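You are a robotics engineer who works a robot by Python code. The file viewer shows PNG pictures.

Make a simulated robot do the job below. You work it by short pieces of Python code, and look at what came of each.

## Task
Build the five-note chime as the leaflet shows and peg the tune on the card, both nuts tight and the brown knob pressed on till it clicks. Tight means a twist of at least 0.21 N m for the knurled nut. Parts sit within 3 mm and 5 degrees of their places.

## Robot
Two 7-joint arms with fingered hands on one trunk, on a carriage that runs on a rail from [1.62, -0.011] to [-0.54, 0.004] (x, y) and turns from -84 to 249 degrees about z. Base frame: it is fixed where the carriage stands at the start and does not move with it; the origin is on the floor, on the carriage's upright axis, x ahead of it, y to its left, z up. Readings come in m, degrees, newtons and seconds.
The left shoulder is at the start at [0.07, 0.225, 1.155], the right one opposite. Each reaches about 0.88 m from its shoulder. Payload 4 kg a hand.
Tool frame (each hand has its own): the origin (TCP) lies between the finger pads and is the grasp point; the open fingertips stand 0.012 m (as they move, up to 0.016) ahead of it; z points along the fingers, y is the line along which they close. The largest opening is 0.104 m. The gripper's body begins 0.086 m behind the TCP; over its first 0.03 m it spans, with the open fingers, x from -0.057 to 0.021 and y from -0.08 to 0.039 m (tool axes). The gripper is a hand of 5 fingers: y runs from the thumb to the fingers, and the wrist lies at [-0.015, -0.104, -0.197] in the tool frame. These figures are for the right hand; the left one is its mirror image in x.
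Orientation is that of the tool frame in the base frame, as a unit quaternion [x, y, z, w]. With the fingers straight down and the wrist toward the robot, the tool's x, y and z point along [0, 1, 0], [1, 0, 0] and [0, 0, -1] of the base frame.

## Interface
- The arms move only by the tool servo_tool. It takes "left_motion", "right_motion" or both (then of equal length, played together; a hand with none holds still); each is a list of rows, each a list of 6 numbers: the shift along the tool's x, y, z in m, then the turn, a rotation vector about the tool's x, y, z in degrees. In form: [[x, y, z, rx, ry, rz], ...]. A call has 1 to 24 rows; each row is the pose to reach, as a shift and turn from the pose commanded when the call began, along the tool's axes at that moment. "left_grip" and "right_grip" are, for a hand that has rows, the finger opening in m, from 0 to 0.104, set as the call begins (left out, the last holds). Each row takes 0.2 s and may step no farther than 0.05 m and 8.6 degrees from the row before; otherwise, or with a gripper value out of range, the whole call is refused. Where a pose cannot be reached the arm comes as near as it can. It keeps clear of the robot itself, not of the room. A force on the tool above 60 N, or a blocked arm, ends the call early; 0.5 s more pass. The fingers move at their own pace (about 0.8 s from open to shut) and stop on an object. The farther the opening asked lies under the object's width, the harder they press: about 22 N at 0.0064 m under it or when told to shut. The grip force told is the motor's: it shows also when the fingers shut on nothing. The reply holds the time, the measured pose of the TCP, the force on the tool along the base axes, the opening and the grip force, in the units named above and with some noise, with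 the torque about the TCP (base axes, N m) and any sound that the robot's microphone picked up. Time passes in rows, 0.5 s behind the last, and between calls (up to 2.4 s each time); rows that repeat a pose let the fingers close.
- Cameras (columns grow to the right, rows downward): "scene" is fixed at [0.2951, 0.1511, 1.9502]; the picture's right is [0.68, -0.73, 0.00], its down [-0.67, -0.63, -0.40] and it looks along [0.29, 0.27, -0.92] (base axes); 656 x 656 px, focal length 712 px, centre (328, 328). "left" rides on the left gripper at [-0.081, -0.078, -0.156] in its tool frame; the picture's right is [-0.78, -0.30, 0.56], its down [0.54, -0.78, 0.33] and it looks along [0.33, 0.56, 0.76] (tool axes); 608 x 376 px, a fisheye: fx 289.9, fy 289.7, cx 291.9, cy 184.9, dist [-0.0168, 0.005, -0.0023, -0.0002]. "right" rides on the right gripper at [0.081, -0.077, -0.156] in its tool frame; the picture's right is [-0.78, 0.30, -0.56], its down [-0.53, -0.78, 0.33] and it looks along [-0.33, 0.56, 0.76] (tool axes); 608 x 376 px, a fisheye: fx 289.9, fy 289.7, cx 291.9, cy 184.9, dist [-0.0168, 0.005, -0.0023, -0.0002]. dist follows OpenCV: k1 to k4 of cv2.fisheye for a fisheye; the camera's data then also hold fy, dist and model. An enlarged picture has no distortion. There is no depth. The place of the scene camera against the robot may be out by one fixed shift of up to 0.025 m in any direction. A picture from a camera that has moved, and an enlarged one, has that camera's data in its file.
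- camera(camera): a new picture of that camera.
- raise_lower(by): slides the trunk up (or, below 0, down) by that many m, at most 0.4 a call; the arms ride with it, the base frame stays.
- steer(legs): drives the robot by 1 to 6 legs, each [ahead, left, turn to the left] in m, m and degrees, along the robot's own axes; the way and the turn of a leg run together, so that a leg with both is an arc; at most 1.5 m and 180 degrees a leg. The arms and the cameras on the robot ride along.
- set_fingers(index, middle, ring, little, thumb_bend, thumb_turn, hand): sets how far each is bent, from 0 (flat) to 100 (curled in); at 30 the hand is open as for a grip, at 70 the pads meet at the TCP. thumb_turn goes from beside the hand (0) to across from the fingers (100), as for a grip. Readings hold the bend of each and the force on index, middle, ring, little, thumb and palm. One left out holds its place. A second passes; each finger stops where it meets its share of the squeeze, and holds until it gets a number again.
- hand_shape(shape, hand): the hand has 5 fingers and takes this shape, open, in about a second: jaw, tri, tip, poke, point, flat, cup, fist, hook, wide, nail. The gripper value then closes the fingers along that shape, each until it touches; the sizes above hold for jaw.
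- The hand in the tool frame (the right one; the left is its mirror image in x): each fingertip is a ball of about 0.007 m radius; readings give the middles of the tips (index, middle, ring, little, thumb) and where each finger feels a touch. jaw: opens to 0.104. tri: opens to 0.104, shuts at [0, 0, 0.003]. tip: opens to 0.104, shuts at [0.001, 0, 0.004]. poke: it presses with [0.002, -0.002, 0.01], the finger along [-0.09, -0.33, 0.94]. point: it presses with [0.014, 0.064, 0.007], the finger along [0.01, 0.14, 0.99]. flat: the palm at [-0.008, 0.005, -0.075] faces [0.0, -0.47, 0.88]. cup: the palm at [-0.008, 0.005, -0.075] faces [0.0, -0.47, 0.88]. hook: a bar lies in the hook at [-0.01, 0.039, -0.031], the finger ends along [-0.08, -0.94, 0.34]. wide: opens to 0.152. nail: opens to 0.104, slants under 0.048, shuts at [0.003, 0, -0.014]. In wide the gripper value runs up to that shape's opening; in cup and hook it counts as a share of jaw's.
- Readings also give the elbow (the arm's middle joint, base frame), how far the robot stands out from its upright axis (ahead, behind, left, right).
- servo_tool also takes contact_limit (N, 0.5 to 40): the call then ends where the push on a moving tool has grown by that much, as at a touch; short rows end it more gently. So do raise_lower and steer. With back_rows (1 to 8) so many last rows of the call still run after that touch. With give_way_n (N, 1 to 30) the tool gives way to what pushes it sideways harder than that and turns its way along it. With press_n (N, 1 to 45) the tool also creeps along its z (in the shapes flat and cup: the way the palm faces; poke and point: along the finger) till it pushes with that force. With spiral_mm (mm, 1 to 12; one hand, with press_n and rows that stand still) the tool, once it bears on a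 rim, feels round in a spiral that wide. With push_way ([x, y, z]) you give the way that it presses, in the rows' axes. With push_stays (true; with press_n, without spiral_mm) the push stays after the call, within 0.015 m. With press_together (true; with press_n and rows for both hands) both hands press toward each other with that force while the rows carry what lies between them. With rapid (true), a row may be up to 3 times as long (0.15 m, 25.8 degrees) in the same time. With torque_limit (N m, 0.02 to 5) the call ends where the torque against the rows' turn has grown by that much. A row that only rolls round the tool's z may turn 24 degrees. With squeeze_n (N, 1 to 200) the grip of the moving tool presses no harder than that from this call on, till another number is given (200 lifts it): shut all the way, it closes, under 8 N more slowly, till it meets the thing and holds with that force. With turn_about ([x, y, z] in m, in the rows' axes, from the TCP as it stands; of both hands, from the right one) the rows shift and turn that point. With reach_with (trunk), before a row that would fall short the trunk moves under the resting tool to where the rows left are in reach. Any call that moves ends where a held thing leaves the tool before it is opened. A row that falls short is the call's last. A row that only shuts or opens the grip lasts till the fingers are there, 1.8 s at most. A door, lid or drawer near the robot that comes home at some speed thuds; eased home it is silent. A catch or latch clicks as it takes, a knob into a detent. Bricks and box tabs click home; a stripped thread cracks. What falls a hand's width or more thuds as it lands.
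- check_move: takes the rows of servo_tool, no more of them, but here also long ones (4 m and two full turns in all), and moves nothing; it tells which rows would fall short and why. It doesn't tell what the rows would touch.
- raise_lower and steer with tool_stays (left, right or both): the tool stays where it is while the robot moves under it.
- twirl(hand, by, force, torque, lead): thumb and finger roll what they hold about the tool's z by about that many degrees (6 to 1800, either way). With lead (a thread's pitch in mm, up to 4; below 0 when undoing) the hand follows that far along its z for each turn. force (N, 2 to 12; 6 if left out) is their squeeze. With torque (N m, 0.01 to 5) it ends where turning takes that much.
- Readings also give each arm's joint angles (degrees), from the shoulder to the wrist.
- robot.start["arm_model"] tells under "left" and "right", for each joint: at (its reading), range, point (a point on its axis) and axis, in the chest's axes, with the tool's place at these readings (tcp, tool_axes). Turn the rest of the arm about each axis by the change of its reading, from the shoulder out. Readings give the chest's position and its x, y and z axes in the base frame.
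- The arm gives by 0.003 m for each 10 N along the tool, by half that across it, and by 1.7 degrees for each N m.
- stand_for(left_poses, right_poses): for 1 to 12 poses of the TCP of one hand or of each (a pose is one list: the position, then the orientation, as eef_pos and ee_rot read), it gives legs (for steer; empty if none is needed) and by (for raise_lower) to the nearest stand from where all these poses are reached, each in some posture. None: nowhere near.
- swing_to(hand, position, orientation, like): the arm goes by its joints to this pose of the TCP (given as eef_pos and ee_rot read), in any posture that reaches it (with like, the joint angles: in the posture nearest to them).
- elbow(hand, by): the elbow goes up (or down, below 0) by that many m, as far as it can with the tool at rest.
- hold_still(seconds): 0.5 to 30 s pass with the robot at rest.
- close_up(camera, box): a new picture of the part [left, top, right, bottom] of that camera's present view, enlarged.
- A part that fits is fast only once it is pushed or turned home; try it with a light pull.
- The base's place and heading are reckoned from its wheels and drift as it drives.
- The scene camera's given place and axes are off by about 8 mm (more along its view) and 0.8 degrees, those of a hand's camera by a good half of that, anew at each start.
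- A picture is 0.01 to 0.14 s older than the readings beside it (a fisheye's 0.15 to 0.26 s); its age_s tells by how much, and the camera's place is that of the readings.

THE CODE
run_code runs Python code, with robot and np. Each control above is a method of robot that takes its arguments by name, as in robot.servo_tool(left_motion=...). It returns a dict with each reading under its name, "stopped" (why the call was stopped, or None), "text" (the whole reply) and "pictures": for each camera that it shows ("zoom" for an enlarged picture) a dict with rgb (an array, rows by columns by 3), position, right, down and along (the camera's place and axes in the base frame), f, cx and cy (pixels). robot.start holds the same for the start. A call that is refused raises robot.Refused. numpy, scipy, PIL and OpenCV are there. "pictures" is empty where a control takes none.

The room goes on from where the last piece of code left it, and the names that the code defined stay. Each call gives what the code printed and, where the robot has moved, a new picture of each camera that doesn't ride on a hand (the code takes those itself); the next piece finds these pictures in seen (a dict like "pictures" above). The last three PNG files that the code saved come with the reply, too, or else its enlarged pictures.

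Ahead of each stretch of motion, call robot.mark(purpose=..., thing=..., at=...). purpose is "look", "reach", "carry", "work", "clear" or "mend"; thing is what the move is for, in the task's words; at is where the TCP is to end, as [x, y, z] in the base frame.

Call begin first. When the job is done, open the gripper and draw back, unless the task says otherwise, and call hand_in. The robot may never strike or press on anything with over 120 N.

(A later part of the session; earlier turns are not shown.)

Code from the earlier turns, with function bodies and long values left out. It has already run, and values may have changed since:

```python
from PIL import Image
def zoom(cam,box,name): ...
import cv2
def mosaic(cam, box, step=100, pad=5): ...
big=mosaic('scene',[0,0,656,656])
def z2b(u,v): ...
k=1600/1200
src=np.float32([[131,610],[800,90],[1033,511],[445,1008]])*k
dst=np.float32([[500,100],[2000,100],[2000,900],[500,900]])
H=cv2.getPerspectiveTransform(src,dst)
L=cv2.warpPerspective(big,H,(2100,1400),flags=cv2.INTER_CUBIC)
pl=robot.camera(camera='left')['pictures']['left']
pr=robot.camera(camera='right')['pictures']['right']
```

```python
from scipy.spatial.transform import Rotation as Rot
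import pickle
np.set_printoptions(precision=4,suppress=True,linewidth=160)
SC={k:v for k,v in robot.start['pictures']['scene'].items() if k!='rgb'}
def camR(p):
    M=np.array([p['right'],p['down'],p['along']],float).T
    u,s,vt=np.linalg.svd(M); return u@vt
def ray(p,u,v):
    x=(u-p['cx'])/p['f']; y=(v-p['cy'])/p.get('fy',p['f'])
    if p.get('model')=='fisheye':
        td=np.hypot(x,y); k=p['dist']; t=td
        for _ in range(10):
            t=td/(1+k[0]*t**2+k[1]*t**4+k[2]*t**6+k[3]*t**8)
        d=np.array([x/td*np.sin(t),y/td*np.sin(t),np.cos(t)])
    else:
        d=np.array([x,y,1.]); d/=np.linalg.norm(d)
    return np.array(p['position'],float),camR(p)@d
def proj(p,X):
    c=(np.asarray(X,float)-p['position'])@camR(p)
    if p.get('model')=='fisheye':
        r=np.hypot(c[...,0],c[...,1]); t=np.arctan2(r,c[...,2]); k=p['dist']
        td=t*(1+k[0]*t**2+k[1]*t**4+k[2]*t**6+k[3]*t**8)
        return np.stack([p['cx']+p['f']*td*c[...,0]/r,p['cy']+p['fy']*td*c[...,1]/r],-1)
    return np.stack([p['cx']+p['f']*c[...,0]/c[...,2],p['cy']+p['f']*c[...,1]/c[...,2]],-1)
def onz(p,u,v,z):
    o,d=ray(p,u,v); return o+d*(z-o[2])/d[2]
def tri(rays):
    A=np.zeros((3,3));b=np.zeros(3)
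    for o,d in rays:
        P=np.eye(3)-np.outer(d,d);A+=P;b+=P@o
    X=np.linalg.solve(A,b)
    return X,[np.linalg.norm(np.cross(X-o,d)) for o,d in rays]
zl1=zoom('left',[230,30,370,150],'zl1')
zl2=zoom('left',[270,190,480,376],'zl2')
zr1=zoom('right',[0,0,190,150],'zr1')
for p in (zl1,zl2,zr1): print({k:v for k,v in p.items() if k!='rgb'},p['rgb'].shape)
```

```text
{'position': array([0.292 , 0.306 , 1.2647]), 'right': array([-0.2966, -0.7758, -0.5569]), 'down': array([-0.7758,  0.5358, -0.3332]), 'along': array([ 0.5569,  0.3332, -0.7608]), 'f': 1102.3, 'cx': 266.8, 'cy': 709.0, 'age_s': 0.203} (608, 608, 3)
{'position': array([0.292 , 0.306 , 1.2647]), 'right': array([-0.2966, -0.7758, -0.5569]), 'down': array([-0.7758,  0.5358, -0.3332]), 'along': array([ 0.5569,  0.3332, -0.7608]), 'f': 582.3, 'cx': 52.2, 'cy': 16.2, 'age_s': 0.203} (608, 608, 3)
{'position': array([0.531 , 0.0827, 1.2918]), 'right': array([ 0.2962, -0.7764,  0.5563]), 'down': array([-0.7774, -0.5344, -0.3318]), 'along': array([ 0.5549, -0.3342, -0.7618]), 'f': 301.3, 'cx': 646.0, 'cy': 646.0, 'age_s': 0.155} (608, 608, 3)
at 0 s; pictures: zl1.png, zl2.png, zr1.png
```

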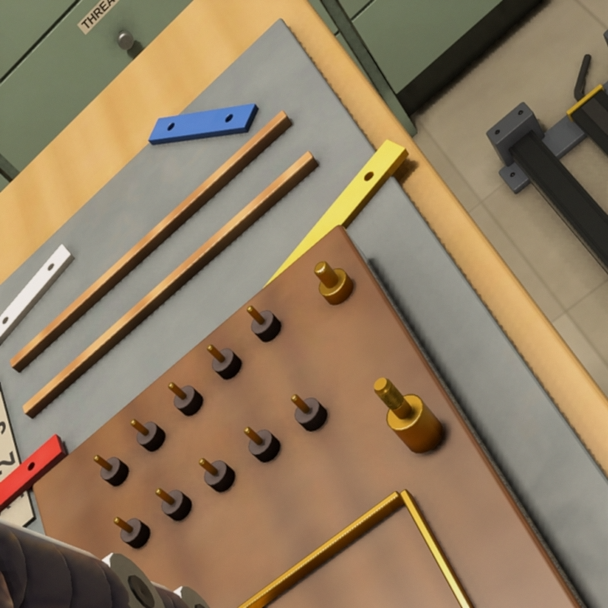

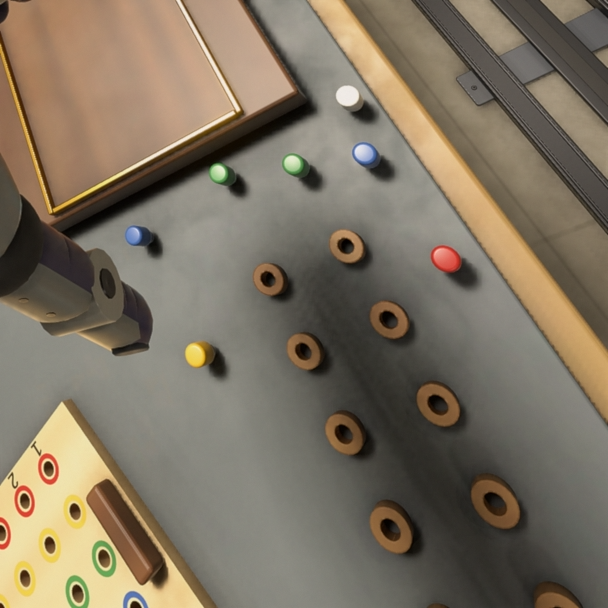

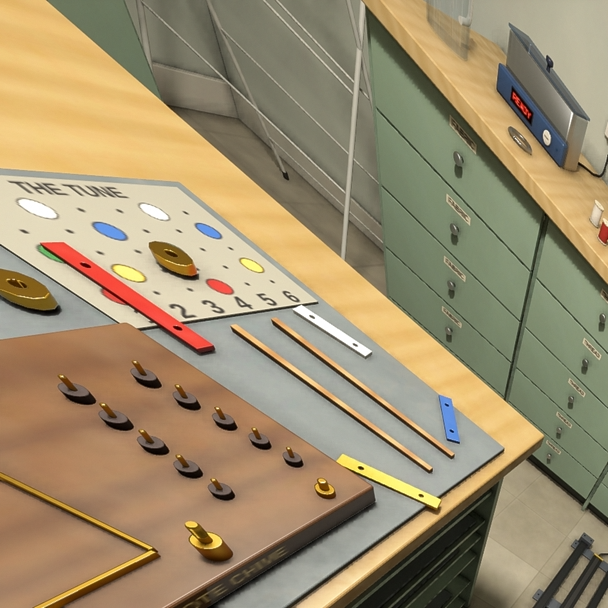

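```python
BIG=dict(SC); BIG.update(f=711.7*6,cx=1970.,cy=1970.)
A=lambda u,v:(u+280*6,v+80*6)
B=lambda u,v:(u*1.2+150*6,v*1.2+200*6)
C=lambda u,v:(u*1.2,v*1.2+330*6)
pts={
'post_near_top':[(BIG,B(1209,761)),(zl1,(382,385)),(zr1,(191,525))],
'knobpin_top':[(BIG,A(951,1369)),(zl1,(321,268)),(zr1,(322,481))],
'corner_NE':[(BIG,A(1093,1336)),(zl1,(341,226)),(zr1,(374,487))],
'frame_c':[(BIG,B(1102,812)),(zl1,(402,491)),(zr1,(157,551))],
'matcorner':[(BIG,A(1706,902)),(zl1,(281,19)),(zr1,(504,451))],
'bluehole1':[(BIG,A(1416,727)),(zl1,(171,126)),(zr1,(447,404))],
'bluehole2':[(BIG,A(1428,888)),(zl1,(230,118)),(zr1,(451,432))],
'yhole':[(BIG,A(1260,1316)),(zl1,(369,176)),(zr1,(421,495))],
'pin_r_far':[(BIG,A(861,1246)),(zl1,(250,308)),(zr1,(287,447))],
'pin_w_far':[(BIG,A(519,1023)),(zl1,(97,458)),(zr1,(135,361))],
'frame_sw':[(BIG,B(641,1280)),(zl2,(240,114))],
'base_sw':[(BIG,B(722,1378)),(zl2,(301,92))],
'pegW':[(BIG,C(1491,829)),(zl2,(347,96))],
'pegB':[(BIG,C(1386,888)),(zl2,(365,153))],
'pegR':[(BIG,C(1243,1062)),(zl2,(446,258))],
'ring':[(BIG,C(1207,904)),(zl2,(346,246))],
'ring2':[(BIG,C(901,1218)),(zl2,(495,501))],
'redhole':[(BIG,A(542,759)),(zl1,(31,466)),(zr1,(177,328))],
}
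for k,v in pts.items():
    X,r=tri([ray(p,*uv) for p,uv in v]); 
    X2=tri([ray(p,*uv) for p,uv in v[1:]])[0] if len(v)>2 else None
    print(k,X,np.array(r),X2)
```

```text
post_near_top [0.6463 0.3508 0.9247] [0.0095 0.0009 0.0103] [0.6374 0.3469 0.9298]
knobpin_top [0.765  0.3518 0.8986] [0.0095 0.0024 0.0114] [0.7511 0.3467 0.9072]
corner_NE [0.811  0.3343 0.8754] [0.0088 0.0027 0.0111] [0.7957 0.3297 0.8852]
frame_c [0.6232 0.371  0.8884] [0.0093 0.0008 0.01  ] [0.6153 0.3669 0.8934]
matcorner [1.0674 0.2977 0.8391] [0.0084 0.0071 0.015 ] [1.0332 0.2925 0.858 ]
bluehole1 [1.052  0.3973 0.8495] [0.0072 0.0044 0.0113] [1.0261 0.3902 0.8633]
bluehole2 [1.0077 0.36   0.8487] [0.0088 0.0051 0.0134] [0.9793 0.353  0.8647]
yhole [0.8593 0.3082 0.8527] [0.0089 0.003  0.0115] [0.8413 0.3043 0.8644]
pin_r_far [0.7764 0.3935 0.9   ] [0.0093 0.0022 0.0111] [0.7619 0.3875 0.9087]
pin_w_far [0.766  0.5089 0.8981] [0.0088 0.0021 0.0105] [0.7523 0.4999 0.9067]
frame_sw [0.4285 0.3798 0.8559] [0.0029 0.0029] None
base_sw [0.4212 0.3376 0.8635] [0.0047 0.0047] None
pegW [0.4031 0.3133 0.869 ] [0.0029 0.0029] None
pegB [0.3681 0.3228 0.8761] [0.0034 0.0034] None
pegR [0.3039 0.3149 0.9105] [0.0025 0.0025] None
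ring [0.3287 0.3598 0.869 ] [0.0034 0.0034] None
ring2 [0.2125 0.355  0.8997] [0.0019 0.0019] None
redhole [0.8573 0.5798 0.8556] [0.0091 0.0027 0.0116] [0.8396 0.5681 0.8665]
at 0 s; pictures: none, as the robot has not moved
```

```python
for i in range(3):
    r=robot.camera(camera='left')
    print([k for k in r.keys()][:40] if i==0 else '', r['pictures']['left']['position'], r.get('left_eef_pos'), r.get('time'))
print(r['text'])
def topdown(img,cam,z,x0,x1,y0,y1,res):
    xs=np.arange(x0,x1,res); ys=np.arange(y1,y0,-res)
    X,Y=np.meshgrid(xs,ys)
    uv=proj(cam,np.stack([X,Y,np.full_like(X,z)],-1)).astype(np.float32)
    return cv2.remap(img,uv[...,0],uv[...,1],cv2.INTER_AREA)
td=topdown(big,BIG,0.86,0.0,1.15,0.2,0.95,0.0006).copy()
for x in np.arange(0,1.15,0.1):
    u=int(x/0.0006); cv2.line(td,(u,0),(u,td.shape[0]),(0,255,255),1); cv2.putText(td,'%.1f'%x,(u+2,20),0,0.6,(255,0,0),2)
for y in np.arange(0.2,0.95,0.1):
    v=int((0.95-y)/0.0006); cv2.line(td,(0,v),(td.shape[1],v),(0,255,255),1); cv2.putText(td,'%.1f'%y,(2,v-2),0,0.6,(255,0,0),2)
Image.fromarray(td).save('td.png')
```

```text
['stopped', 'text', 'taken', 'pictures'] [0.292  0.306  1.2647] None None
 [0.292  0.306  1.2647] None None
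 [0.292  0.306  1.2647] None None
taken
at 0 s; pictures: td.png
```

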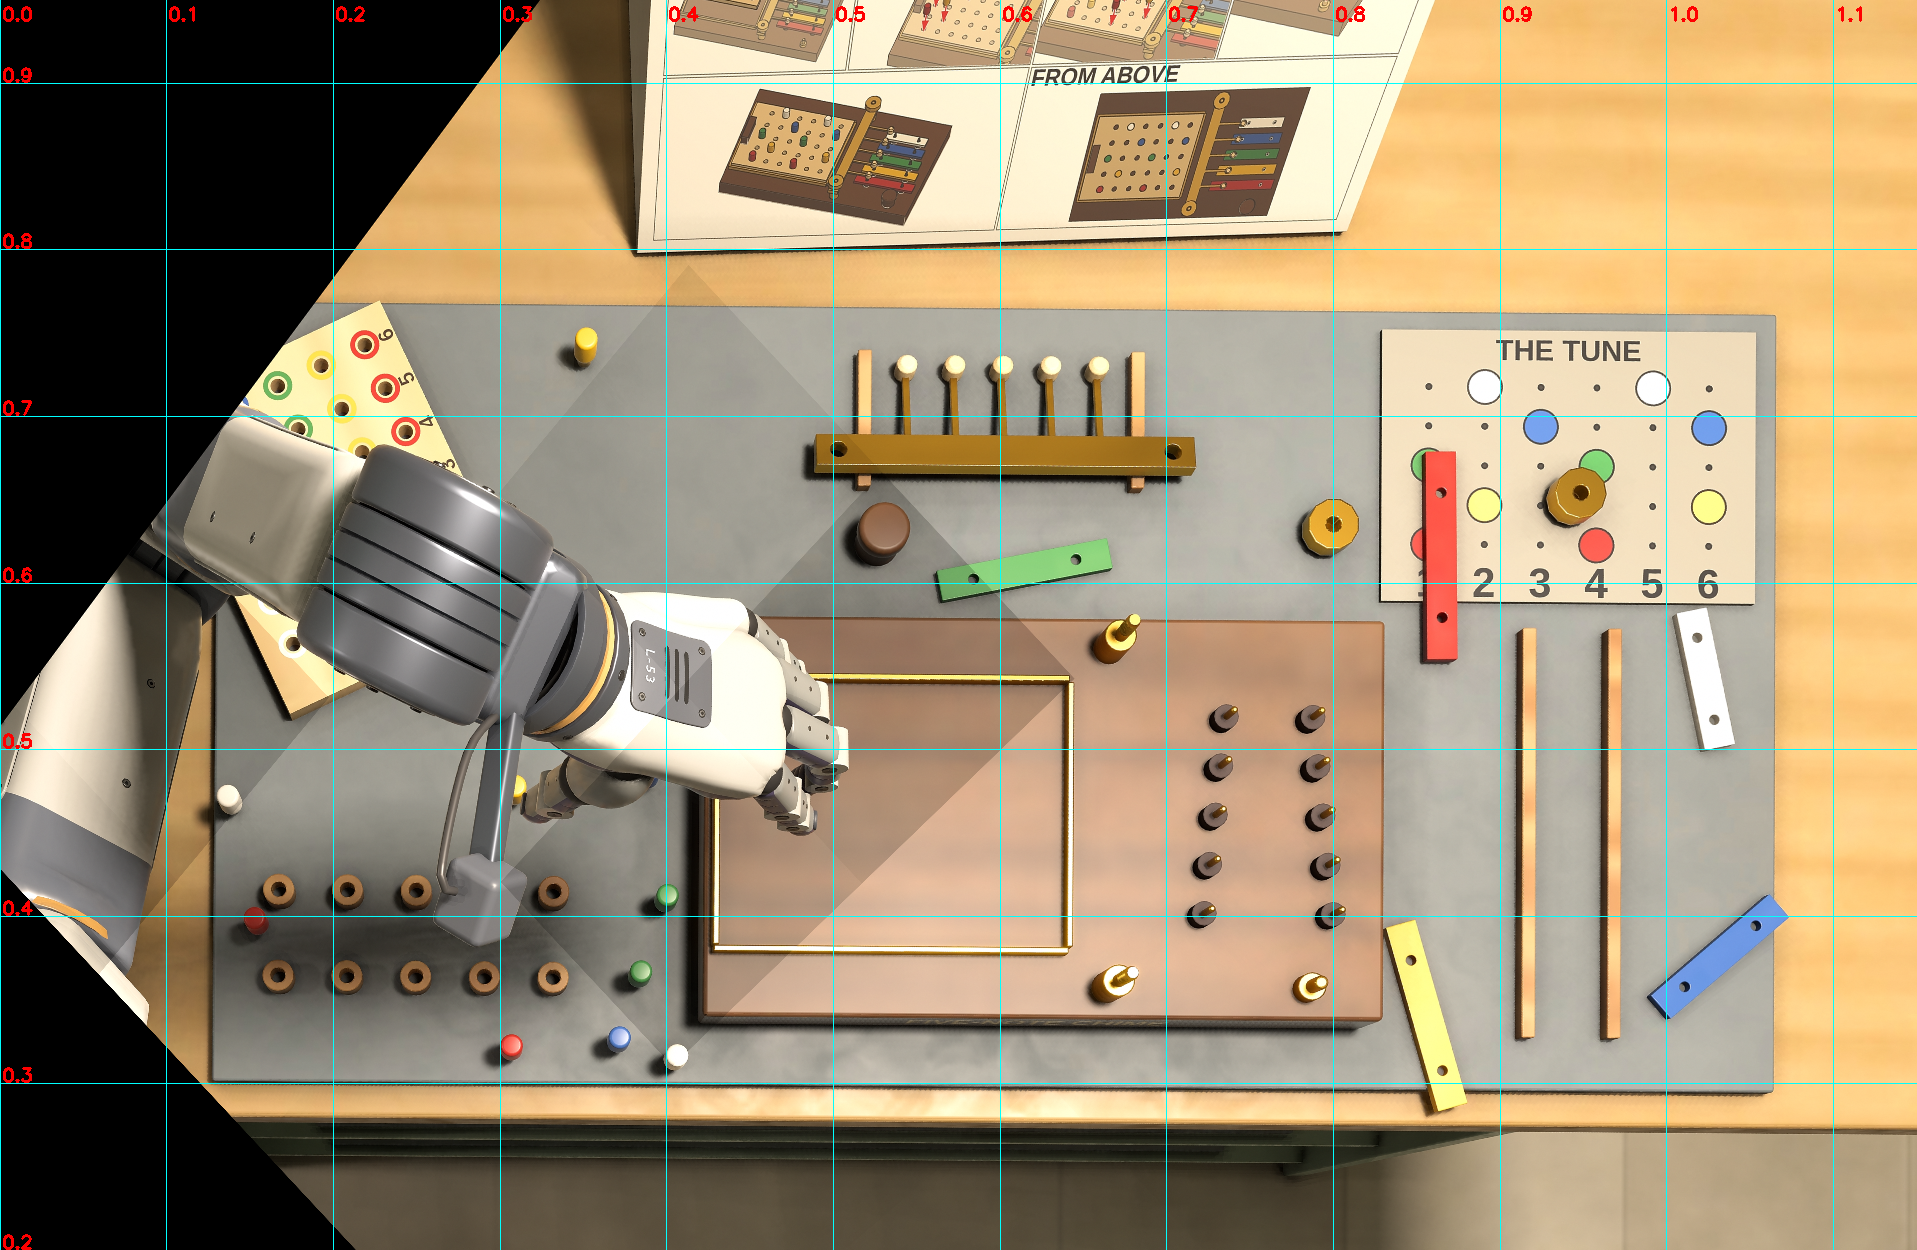

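```python
import time
from scipy.optimize import least_squares
AM=robot.start['arm_model']
def fk(hand,q,all=False):
    m=AM[hand]; R=np.eye(3); t=np.zeros(3); pts=[]
    for i in range(7):
        a=np.array(m['axis'][i]);a=a/np.linalg.norm(a); p=np.array(m['point'][i])
        pts.append(R@p+t)
        Ri=Rot.from_rotvec(a*np.radians(q[i]-m['at'][i])).as_matrix()
        t=R@(p-Ri@p)+t; R=R@Ri
    P=R@np.array(m['tcp'])+t; T=R@np.array(m['tool_axes']).T
    return (P,T,pts) if all else (P,T)
def Rdown(yaw):
    y=np.array([np.cos(np.radians(yaw)),np.sin(np.radians(yaw)),0]); z=np.array([0,0,-1.])
    return np.array([np.cross(y,z),y,z]).T
def Rz(d): return Rot.from_euler('z',d,degrees=True).as_matrix()
def ik(hand,P,R,stand,q0=None):
    x0,hd,hz=stand
    Pc=Rz(-hd)@(np.array(P)-[x0,0,hz]); Rc=Rz(-hd)@R
    rg=np.array(AM[hand]['range']); mid=rg.mean(1); hw=(rg[:,1]-rg[:,0])/2
    def f(q):
        p,T=fk(hand,q)
        return np.r_[(p-Pc)*1000,Rot.from_matrix(Rc.T@T).as_rotvec()*300,((q-mid)/hw)**4*0.5]
    q0=np.array([30,40,0,100,40,-80,30.]) if q0 is None else q0
    s=least_squares(f,q0,bounds=(rg[:,0],rg[:,1]),max_nfev=60)
    q=s.x; e=np.linalg.norm(s.fun[:6]); marg=np.min(np.minimum(q-rg[:,0],rg[:,1]-q))
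    return q,e,marg
tasksR={'wp':((1.02,.54,.865),192),'bp':((1.03,.375,.865),130),'gp':((.615,.607,.865),101),'yp':((.855,.34,.865),196),'yp2':((.855,.34,.865),16),'rp':((.864,.615,.865),180),'rp2':((.864,.615,.865),0),'wp2':((1.02,.54,.865),12),
'wpl':((.745,.505,.9),90),'rpl':((.745,.39,.9),90),'rplh':((.745,.39,.98),90),'nut':((.94,.65,.87),90),'post1':((.65,.35,.93),120),'post2':((.65,.55,.93),120),'knob':((.53,.63,.88),120),'knobpl':((.77,.35,.91),120)}
tasksL={'railp':((.6,.675,.88),90),'railpl':((.65,.45,.92),0),'bdp':((.25,.555,.88),115),'bdpl':((.43,.455,.9),0),'peg1':((.14,.46,.88),90),'peg2':((.4,.31,.88),30),'peg3':((.35,.73,.88),70),'peg4':((.15,.39,.88),90),'pegpl':((.6,.43,.91),45),'pegpl2':((.46,.4,.91),45)}
for stand in [(0.6,90,1.155),(0.6,90,1.3),(0.6,90,1.42)]:
    print(stand)
    for h,T in (('right',tasksR),('left',tasksL)):
        out=[]
        for k,(P,yaw) in T.items():
            q,e,m=ik(h,P,Rdown(yaw),stand); out.append('%s e%.0f m%.0f'%(k,e,m))
        print(h,' | '.join(out))
```

```text
(0.6, 90, 1.155)
right wp e0 m22 | bp e0 m27 | gp e0 m32 | yp e0 m21 | yp2 e0 m0 | rp e0 m33 | rp2 e0 m5 | wp2 e0 m6 | wpl e0 m18 | rpl e9 m0 | rplh e14 m0 | nut e0 m38 | post1 e13 m0 | post2 e0 m30 | knob e0 m34 | knobpl e33 m0
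left railp e0 m35 | railpl e0 m39 | bdp e0 m26 | bdpl e0 m33 | peg1 e0 m29 | peg2 e13 m0 | peg3 e0 m45 | peg4 e0 m17 | pegpl e0 m17 | pegpl2 e0 m5
(0.6, 90, 1.3)
right wp e0 m26 | bp e0 m37 | gp e0 m35 | yp e0 m34 | yp2 e0 m12 | rp e0 m38 | rp2 e0 m15 | wp2 e0 m17 | wpl e0 m30 | rpl e0 m12 | rplh e0 m3 | nut e0 m50 | post1 e0 m8 | post2 e0 m42 | knob e0 m25 | knobpl e0 m6
left railp e0 m28 | railpl e0 m39 | bdp e0 m40 | bdpl e0 m43 | peg1 e0 m40 | peg2 e0 m13 | peg3 e0 m44 | peg4 e0 m30 | pegpl e0 m27 | pegpl2 e0 m17
(0.6, 90, 1.42)
right wp e20 m5 | bp e0 m47 | gp e0 m27 | yp e0 m49 | yp2 e0 m22 | rp e15 m5 | rp2 e0 m23 | wp2 e0 m35 | wpl e0 m46 | rpl e0 m30 | rplh e0 m17 | nut e0 m42 | post1 e0 m25 | post2 e0 m38 | knob e0 m20 | knobpl e0 m25
left railp e0 m20 | railpl e0 m34 | bdp e0 m50 | bdpl e0 m50 | peg1 e0 m57 | peg2 e0 m32 | peg3 e5 m5 | peg4 e0 m46 | pegpl e0 m39 | pegpl2 e0 m34
at 0 s; pictures: none, as the robot has not moved
```

```python
LOG=[]
ST={}
def upd(r):
    global ST
    ST={k:v for k,v in r.items() if k not in('pictures','text')}
    LOG.append(ST); return r
upd(robot.start)
robot.mark(purpose='reach',thing='white bar',at=[0.6,0.61,1.14])
r=upd(robot.steer(legs=[[0.6,-0.004,0],[0,0,90]]))
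print(r['text'])
print({k:(v['rgb'].shape) for k,v in r['pictures'].items()})
```

```text
time: 7.1
left_eef_pos: [0.1976, 0.3513, 1.1094]
left_ee_rot: [-0.015, 1.0, 0.002, 0.001]
left_ft_force: [-0.4, 0.0, -0.2]
left_torque: [0.0, -0.04, 0.0]
left_opening: 0.1035
left_grasp_force: 0.1
left_shape: jaw
left_bend: [30.0, 30.0, 30.0, 30.0, 30.0, 97.0]
left_finger forces: [0.1, 0.0, 0.0, 0.1, 0.0, 0.1]
left_fingertips: [[-0.0056, 0.0577, 0.0033], [0.0116, 0.0591, 0.0039], [0.0279, 0.0591, 0.0002], [0.0429, 0.0566, -0.0188], [0.0006, -0.0584, 0.0025]]
left_joint angles: [18.3, 69.9, 31.0, 132.5, 82.9, -110.8, 32.6]
left_elbow: [0.0441, 0.0979, 1.0569]
right_eef_pos: [0.5764, 0.6026, 1.1384]
right_ee_rot: [-0.015, 1.0, 0.0, 0.001]
right_ft_force: [-0.7, 0.3, 0.2]
right_torque: [-0.02, -0.04, 0.02]
right_opening: 0.1037
right_grasp_force: 0.2
right_shape: jaw
right_bend: [30.0, 30.0, 30.0, 30.0, 30.0, 97.0]
right_finger forces: [0.1, 0.1, 0.1, 0.1, 0.1, 0.0]
right_fingertips: [[0.0058, 0.0583, 0.003], [-0.0115, 0.0586, 0.0036], [-0.0277, 0.0591, -0.0001], [-0.0427, 0.0571, -0.0188], [-0.0005, -0.059, 0.0016]]
right_joint angles: [80.4, 2.0, -42.1, 84.8, 31.9, -115.2, 47.2]
right_elbow: [0.8095, 0.409, 1.1119]
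trunk travel left (down, up): [-0.65, 0.29]
robot x, y, heading: [0.5971, -0.0025, 91.5]
stands out: [0.683, 0.228, 1.36, 1.248]
chest position: [0.5951, -0.0043, 1.1545]
chest axes: [[-0.03, 0.9996, 0.0002], [-0.9996, -0.03, -0.0004], [-0.0004, -0.0002, 1.0]]
{}
at 7 s; pictures: scene
```

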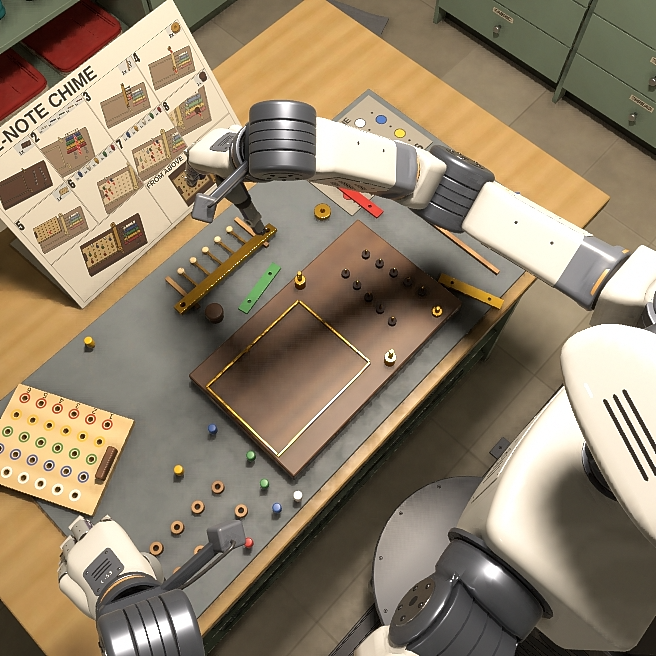

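```python
VIEWS={}
def grab(cam,name,size=130,step=110,region=None):
    t0=time.time()
    p=robot.camera(camera=cam)['pictures'][cam]
    Hh,Ww=p['rgb'].shape[:2]
    x0,y0,x1,y1=region or (0,0,Ww,Hh)
    tiles=[]
    nx=max(1,int(np.ceil((x1-x0-size)/step))+1); ny=max(1,int(np.ceil((y1-y0-size)/step))+1)
    for y in np.linspace(y0,y1-size,ny):
        for x in np.linspace(x0,x1-size,nx):
            try:
                z=robot.close_up(camera=cam,box=[int(x),int(y),int(x)+size,int(y)+size])['pictures']['zoom']
                tiles.append(z)
            except robot.Refused as e: pass
    V=dict(cam=cam,full=p,tiles=tiles,st=dict(ST),name=name)
    VIEWS[name]=V
    print(name,len(tiles),'tiles %.1fs'%(time.time()-t0),p['position'])
    return V
vR=grab('right','R1',region=(0,0,430,376)); vL=grab('left','L1',region=(180,0,608,376)); vS=grab('scene','S1',size=110,step=100,region=(0,80,600,656))
for h,v in(('right',vR),('left',vL)):
    Rt=Rot.from_quat(ST[h+'_ee_rot']).as_matrix()
    print(h,Rt.T@(v['full']['position']-ST[h+'_eef_pos']),(Rt.T@camR(v['full'])).T)
    print([ (round(t['f']),round(t['cx']),round(t['cy'])) for t in v['tiles']])
Image.fromarray(vR['full']['rgb']).resize((1216,752),Image.LANCZOS).save('r.png')
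Image.fromarray(vL['full']['rgb']).resize((1216,752),Image.LANCZOS).save('l.png')
```

```text
R1 16 tiles 24.1s [0.497  0.5228 1.293 ]
L1 16 tiles 27.6s [0.2812 0.2761 1.2638]
S1 36 tiles 35.9s [0.2951 0.1511 1.9502]
right [ 0.0814 -0.0774 -0.1548] [[-0.7773  0.2955 -0.5554]
 [-0.5331 -0.7781  0.3322]
 [-0.334   0.5543  0.7624]]
[(315, 676, 676), (814, 787, 762), (1031, 424, 806), (950, -4, 790), (524, 938, 429), (987, 823, 469), (1258, 434, 486), (1175, -33, 483), (514, 932, 160), (977, 820, 112), (1248, 433, 93), (1167, -33, 97), (320, 685, -77), (796, 783, -173), (1006, 423, -216), (925, 0, -198)]
left [-0.0816 -0.0771 -0.1545] [[-0.7752 -0.298   0.557 ]
 [ 0.536  -0.7769  0.3304]
 [ 0.3342  0.5547  0.762 ]]
[(999, 509, 800), (990, 77, 798), (706, -220, 728), (317, -72, 680), (1232, 527, 486), (1222, 57, 485), (884, -272, 461), (262, 46, 562), (1224, 527, 93), (1215, 57, 94), (873, -268, 122), (267, 36, 36), (974, 507, -209), (965, 80, -207), (690, -215, -137), (321, -81, -81)]
at 7 s; pictures: r.png, l.png
```

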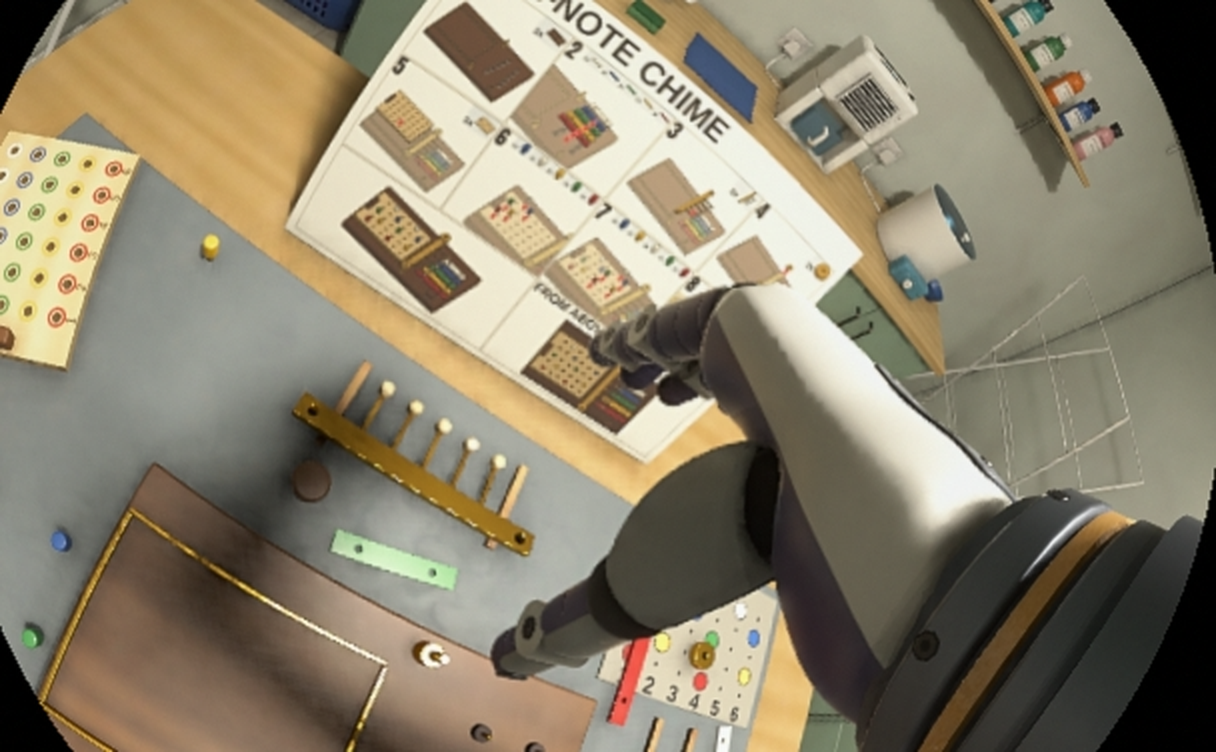

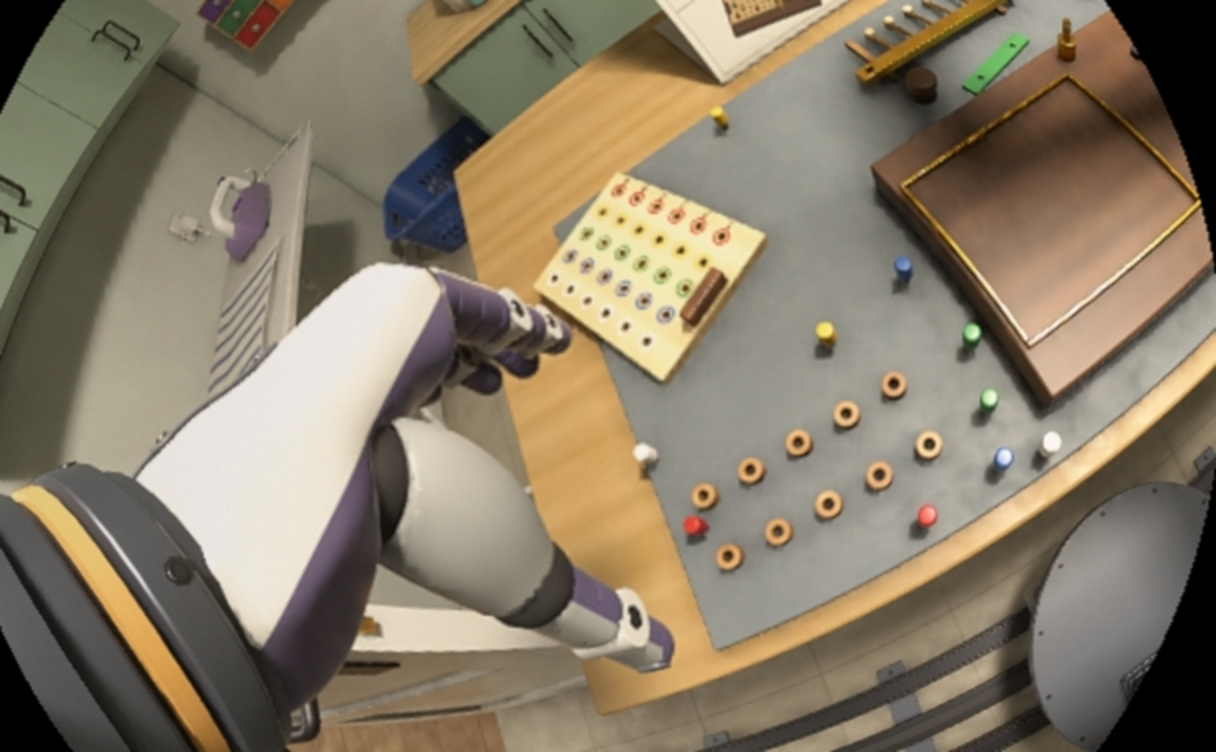

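```python
robot.mark(purpose='reach',thing='white bar',at=[0.576,0.603,1.138])
r=upd(robot.raise_lower(by=0.185,tool_stays='both'))
print(r['text'])
r=upd(robot.hand_shape(shape='nail',hand='right'))
print(r['text'])
pr=robot.camera(camera='right')['pictures']['right']
print(pr['position'])
Image.fromarray(pr['rgb']).resize((1216,752),Image.LANCZOS).save('r.png')
```

```text
time: 10.4
left_eef_pos: [0.1984, 0.3536, 1.1093]
left_ee_rot: [-0.014, 1.0, 0.0, -0.001]
left_ft_force: [0.0, -0.3, -0.3]
left_torque: [-0.03, 0.01, -0.01]
left_opening: 0.1035
left_grasp_force: 0.0
left_shape: jaw
left_bend: [30.0, 30.0, 30.0, 30.0, 30.0, 97.0]
left_finger forces: [0.0, 0.0, 0.0, 0.1, 0.1, 0.1]
left_fingertips: [[-0.0056, 0.0577, 0.0033], [0.0116, 0.0591, 0.0039], [0.0279, 0.0591, 0.0002], [0.0429, 0.0566, -0.0188], [0.0006, -0.0584, 0.0025]]
left_joint angles: [-11.9, 39.9, 35.8, 139.8, 52.4, -98.7, 11.7]
left_elbow: [0.1428, 0.0189, 1.0883]
right_eef_pos: [0.5773, 0.6038, 1.1375]
right_ee_rot: [-0.014, 1.0, 0.0, 0.0]
right_ft_force: [0.5, 0.0, -0.7]
right_torque: [0.01, 0.05, 0.03]
right_opening: 0.1037
right_grasp_force: 0.0
right_shape: jaw
right_bend: [30.0, 30.0, 30.0, 30.0, 30.0, 97.0]
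right_finger forces: [0.0, 0.1, 0.0, 0.1, 0.0, 0.0]
right_fingertips: [[0.0058, 0.0583, 0.003], [-0.0115, 0.0586, 0.0036], [-0.0277, 0.0591, -0.0001], [-0.0427, 0.0571, -0.0188], [-0.0005, -0.059, 0.0016]]
right_joint angles: [59.8, 8.5, -51.1, 93.4, 23.2, -101.0, 52.4]
right_elbow: [0.8452, 0.3716, 1.1788]
trunk travel left (down, up): [-0.835, 0.105]
robot x, y, heading: [0.5971, -0.0025, 91.5]
stands out: [0.683, 0.228, 1.36, 1.248]
chest position: [0.5958, -0.0036, 1.3384]
chest axes: [[-0.0288, 0.9996, 0.0001], [-0.9996, -0.0288, 0.0001], [0.0001, -0.0001, 1.0]]
time: 11.3
left_eef_pos: [0.1984, 0.3537, 1.1098]
left_ee_rot: [-0.014, 1.0, 0.0, -0.001]
left_ft_force: [-0.3, -0.3, 0.4]
left_torque: [0.03, -0.02, -0.01]
left_opening: 0.1035
left_grasp_force: 0.2
left_shape: jaw
left_bend: [30.0, 30.0, 30.0, 30.0, 30.0, 97.0]
left_finger forces: [0.0, 0.0, 0.0, 0.0, 0.0, 0.0]
left_fingertips: [[-0.0056, 0.0577, 0.0033], [0.0116, 0.0591, 0.0039], [0.0279, 0.0591, 0.0002], [0.0429, 0.0566, -0.0188], [0.0006, -0.0584, 0.0025]]
left_joint angles: [-11.8, 39.9, 35.8, 139.9, 52.5, -98.8, 11.8]
left_elbow: [0.1428, 0.0189, 1.0883]
right_eef_pos: [0.5767, 0.6036, 1.1375]
right_ee_rot: [-0.014, 1.0, 0.0, 0.0]
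right_ft_force: [-0.1, -0.7, 0.6]
right_torque: [0.0, 0.04, -0.02]
right_opening: 0.1031
right_grasp_force: 0.0
right_shape: nail
right_bend: [31.0, 90.0, 92.0, 92.0, 30.0, 97.0]
right_finger forces: [0.0, 0.0, 0.0, 0.1, 0.0, 0.0]
right_fingertips: [[0.0008, 0.058, 0.0026], [-0.0088, -0.0035, -0.0421], [-0.0248, -0.0068, -0.0499], [-0.036, -0.0083, -0.0548], [-0.0005, -0.059, 0.0016]]
right_joint angles: [59.8, 8.5, -51.1, 93.4, 23.2, -101.1, 52.3]
right_elbow: [0.8444, 0.3728, 1.1808]
trunk travel left (down, up): [-0.835, 0.105]
robot x, y, heading: [0.5971, -0.0025, 91.5]
stands out: [0.674, 0.228, 1.36, 1.248]
chest position: [0.5957, -0.0035, 1.3384]
chest axes: [[-0.0289, 0.9996, 0.0], [-0.9996, -0.0289, 0.0], [0.0, 0.0, 1.0]]
[0.4979 0.5237 1.2923]
at 11 s; pictures: scene, r.png
```

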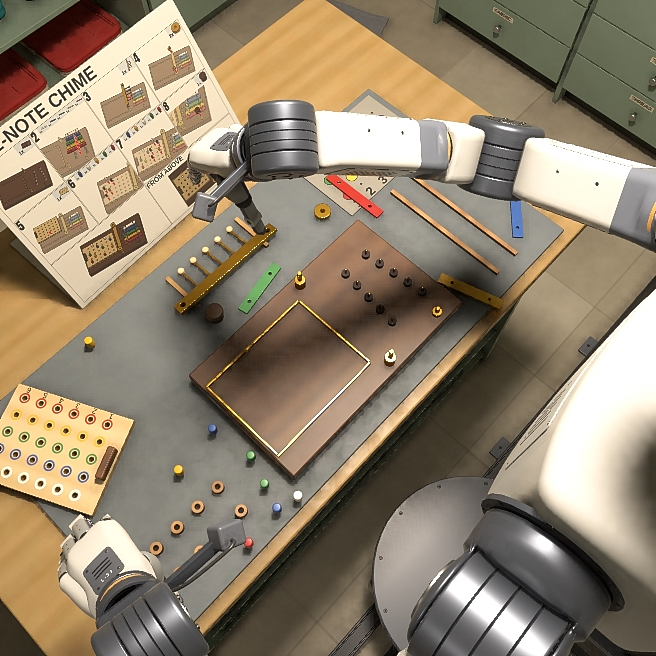

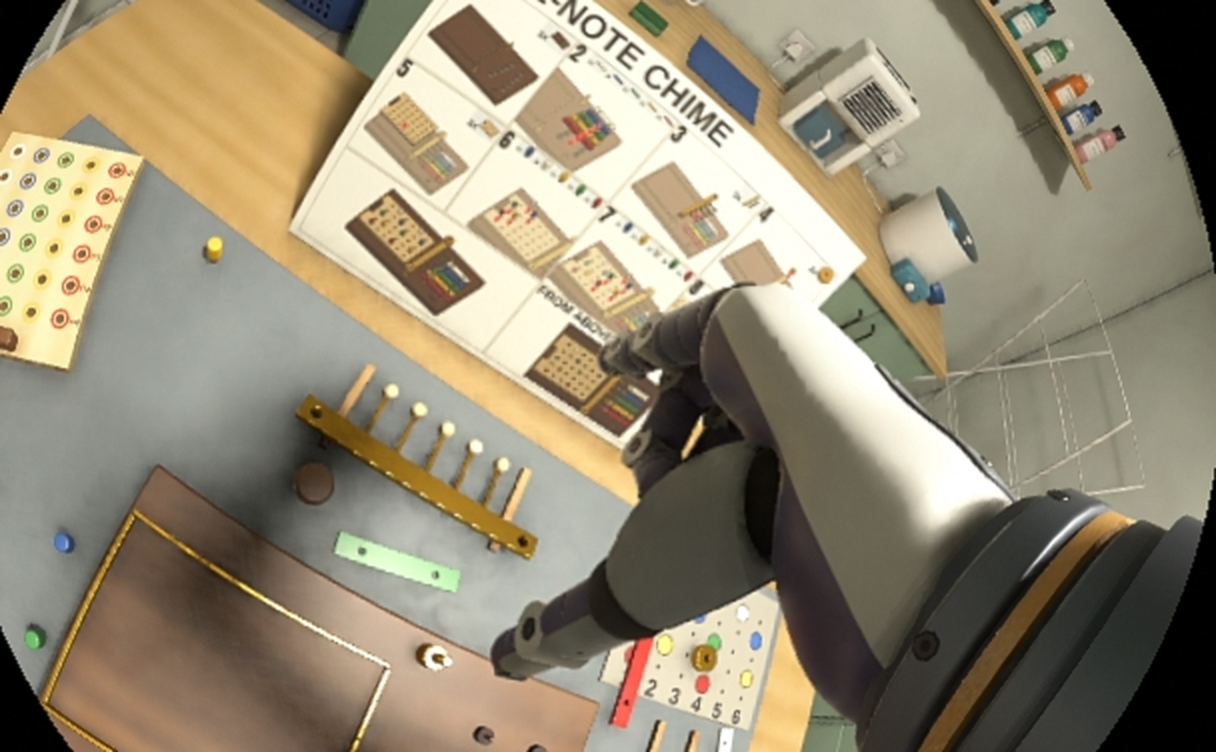

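```python
from scipy.spatial.transform import Slerp
CMD={}
def meas(h): return np.array(ST[h+'_eef_pos'],float),Rot.from_quat(ST[h+'_ee_rot']).as_matrix()
def sync(h): CMD[h]=meas(h)
sync('left');sync('right')
def yaw_of(R): return np.degrees(np.arctan2(R[1,1],R[0,1]))
def asR(o): return Rdown(o) if np.isscalar(o) else np.array(o)
def plan(h,wps,v=0.04,w=8.0,rnd=0.04,ease=True,nmin=1):
    P0,R0=CMD[h]
    Ps=[P0]+[np.array(p,float) for p,_ in wps]; Rs=[R0]+[asR(o) for _,o in wps]
    # 6-vector path relative to the start
    X=[np.zeros(6)]
    for i in range(1,len(Ps)):
        X.append(np.r_[Ps[i]-P0,Rot.from_matrix(R0.T@Rs[i]).as_rotvec(degrees=True)])
    X=np.array(X)
    cost=lambda d: np.maximum(np.linalg.norm(d[...,:3],axis=-1)/v,np.linalg.norm(d[...,3:],axis=-1)/w)
    D=[X[0]]
    for i in range(1,len(X)-1):
        la=np.linalg.norm((X[i]-X[i-1])[:3])+1e-9; lb=np.linalg.norm((X[i+1]-X[i])[:3])+1e-9
        a=X[i]+(X[i-1]-X[i])*min(0.5,rnd/la); b=X[i]+(X[i+1]-X[i])*min(0.5,rnd/lb)
        for t in np.linspace(0,1,12): D.append((1-t)**2*a+2*t*(1-t)*X[i]+t*t*b)
    D.append(X[-1]); D=np.array(D)
    s=np.r_[0,np.cumsum(cost(np.diff(D,axis=0))+1e-9)]; S=s[-1]
    n=max(nmin,int(np.ceil(S)))
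    while True:
        sp=np.ones(n)
        if ease:
            for j,f in enumerate((0.35,0.7)):
                if j<n: sp[j]=min(sp[j],f)
            for j,f in enumerate((0.2,0.45,0.75)):
                if j<n: sp[n-1-j]=min(sp[n-1-j],f)
        if sp.sum()>=S: break
        n+=1
    u=np.cumsum(sp)/sp.sum()*S
    Y=np.array([np.interp(u,s,D[:,k]) for k in range(6)]).T
    rows=np.c_[Y[:,:3]@R0,Y[:,3:]]
    return rows,(Ps[-1],Rs[-1])
def brief(r,h):
    P,R=meas(h)
    tilt=Rot.from_matrix(R@Rdown(yaw_of(R)).T).as_rotvec(degrees=True)
    print('t%.1f'%r['time'],h,'pos',P,'yaw %.2f'%yaw_of(R),'tilt',np.round(tilt[:2],2),'F',r[h+'_ft_force'],'T',r[h+'_torque'],'open',r[h+'_opening'],'gf',r[h+'_grasp_force'],'ff',r[h+'_finger forces'],'stop:',r['stopped'])
    known=set(robot.start.keys())|{'pictures','text','stopped'}
    ex={k:v for k,v in r.items() if k not in known}
    if ex: print('   extra',ex)
def servo(h,rows,grip=None,**kw):
    a={h+'_motion':[[float(x) for x in row] for row in rows]}
    if grip is not None: a[h+'_grip']=float(grip)
    r=upd(robot.servo_tool(**a,**kw))
    P0,R0=CMD[h]; e=np.array(rows[-1],float)
    if r['stopped'] or 'press_n' in kw or 'give_way_n' in kw or 'turn_about' in kw: sync(h)
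    else: CMD[h]=(P0+R0@e[:3],R0@Rot.from_rotvec(e[3:],degrees=True).as_matrix())
    brief(r,h); return r
def go(h,wps,grip=None,v=0.04,w=8.0,rnd=0.04,ease=True,nmin=1,hold=0,**kw):
    rows,end=plan(h,wps,v,w,rnd,ease,nmin)
    rows=list(rows)+[rows[-1]]*hold
    assert len(rows)<=24,len(rows)
    return servo(h,rows,grip,**kw)
def check(h,wps,**kw):
    rows,end=plan(h,wps,**kw)
    if len(rows)>24: rows=rows[np.round(np.linspace(0,len(rows)-1,24)).astype(int)]
    r=robot.check_move(**{h+'_motion':[[float(x) for x in row] for row in rows]})
    print(len(rows),r['text'])
check('right',[((0.82,0.54,1.03),135),((1.02,0.54,0.95),192),((1.02,0.54,0.85),192)])
check('right',[((0.82,0.54,1.03),55),((1.02,0.54,0.95),12),((1.02,0.54,0.85),12)])
for y in (192,12): print(ik('right',(1.02,.54,.855),Rdown(y),(0.596,91.6,1.338)))
```

```text
19 every row is in reach
right fingertips at the last pose, as now bent (base frame): [[0.963, 0.527, 0.848], [1.022, 0.549, 0.893], [1.022, 0.566, 0.901], [1.021, 0.577, 0.906], [1.078, 0.552, 0.849]]
18 every row is in reach
right fingertips at the last pose, as now bent (base frame): [[1.076, 0.553, 0.848], [1.018, 0.53, 0.893], [1.017, 0.514, 0.901], [1.019, 0.503, 0.906], [0.962, 0.527, 0.849]]
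(array([  50.8493,   40.5962,  -55.0656,   28.4815,  101.9123,  -87.9167, -124.5557]), np.float64(0.0015489189076831038), np.float64(26.481527513816474))
(array([ 17.1793,  28.9659, -16.2061,  82.111 ,  -5.2047, -91.5931,  88.4464]), np.float64(0.005735276818043891), np.float64(23.406913856503706))
at 11 s; pictures: scene
```

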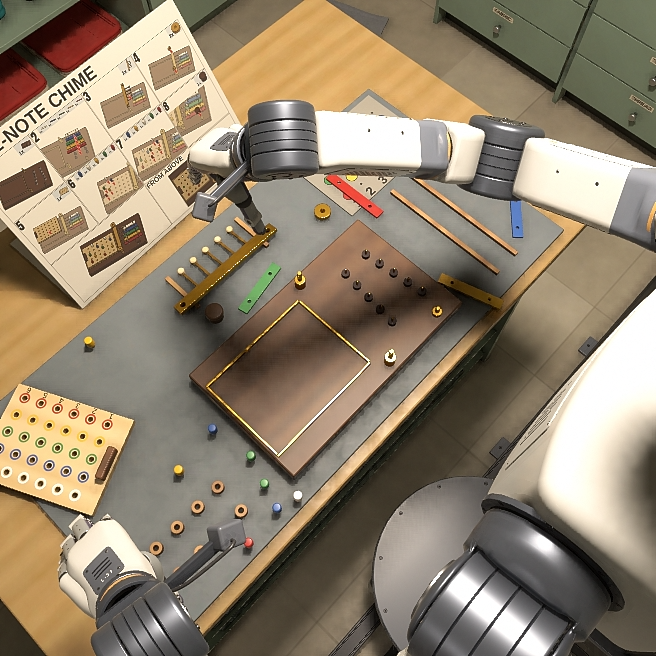

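```python
robot.mark(purpose='reach',thing='white bar',at=[0.79,0.53,1.02])
r=go('right',[((0.79,0.53,1.02),55)],grip=0.028)
print(r['right_fingertips'],r['right_joint angles'],r['chest position'],list(r['pictures'].keys()))
vR=grab('right','R2',region=(20,0,430,376))
Image.fromarray(vR['full']['rgb']).resize((1216,752),Image.LANCZOS).save('r.png')
```

```text
t13.7 right pos [0.7899 0.5286 1.0212] yaw 54.83 tilt [0.14 0.07] F [0.3, -0.1, -0.8] T [-0.01, -0.04, 0.0] open 0.0281 gf 0.0 ff [0.1, 0.1, 0.1, 0.0, 0.1, 0.1] stop: None
   extra {"right joints allow a turn about the tool's z of": [10.0, -260.0]}
[[0.0025, 0.0225, -0.0126], [-0.0085, -0.0036, -0.0473], [-0.0251, -0.0068, -0.055], [-0.0365, -0.0082, -0.0613], [0.0019, -0.0222, -0.0155]] [37.8, 34.8, -47.9, 114.8, 14.5, -108.2, 81.1] [0.5966, -0.0033, 1.3391] []
R2 16 tiles 20.1s [0.6806 0.5131 1.176 ]
at 14 s; pictures: scene, r.png
```

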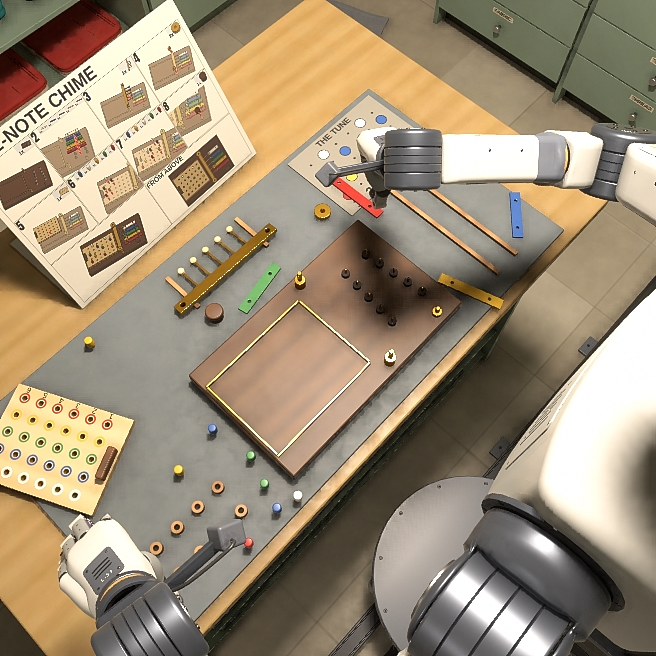

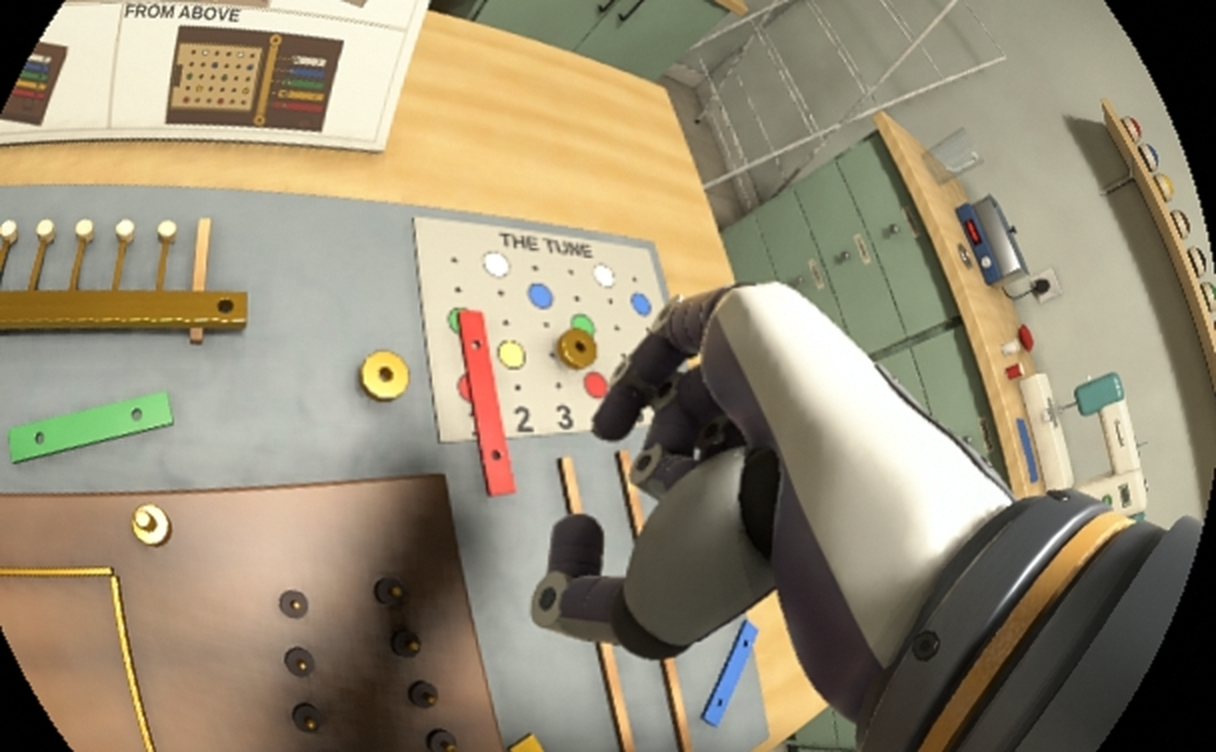

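```python
z1=zoom('right',[240,170,380,330],'z1')
P,R=meas('right')
img=z1['rgb'].copy()
for t in np.array(ST['right_fingertips'])[[0,1,4]]:
    X=P+R@t; uv=proj(z1,X); d=((X-z1['position'])@camR(z1))[2]
    cv2.circle(img,(int(uv[0]),int(uv[1])),int(0.007*z1['f']/d),(0,255,0),1)
Image.fromarray(img).resize((1000,1000),Image.LANCZOS).save('z1.png')
z2=zoom('scene',[340,120,450,230],'z2')
print(proj(robot.camera(camera='left')['pictures']['left'],P))
```

```text
[582.7963 -51.7658]
at 14 s; pictures: z1.png, z2.png
```

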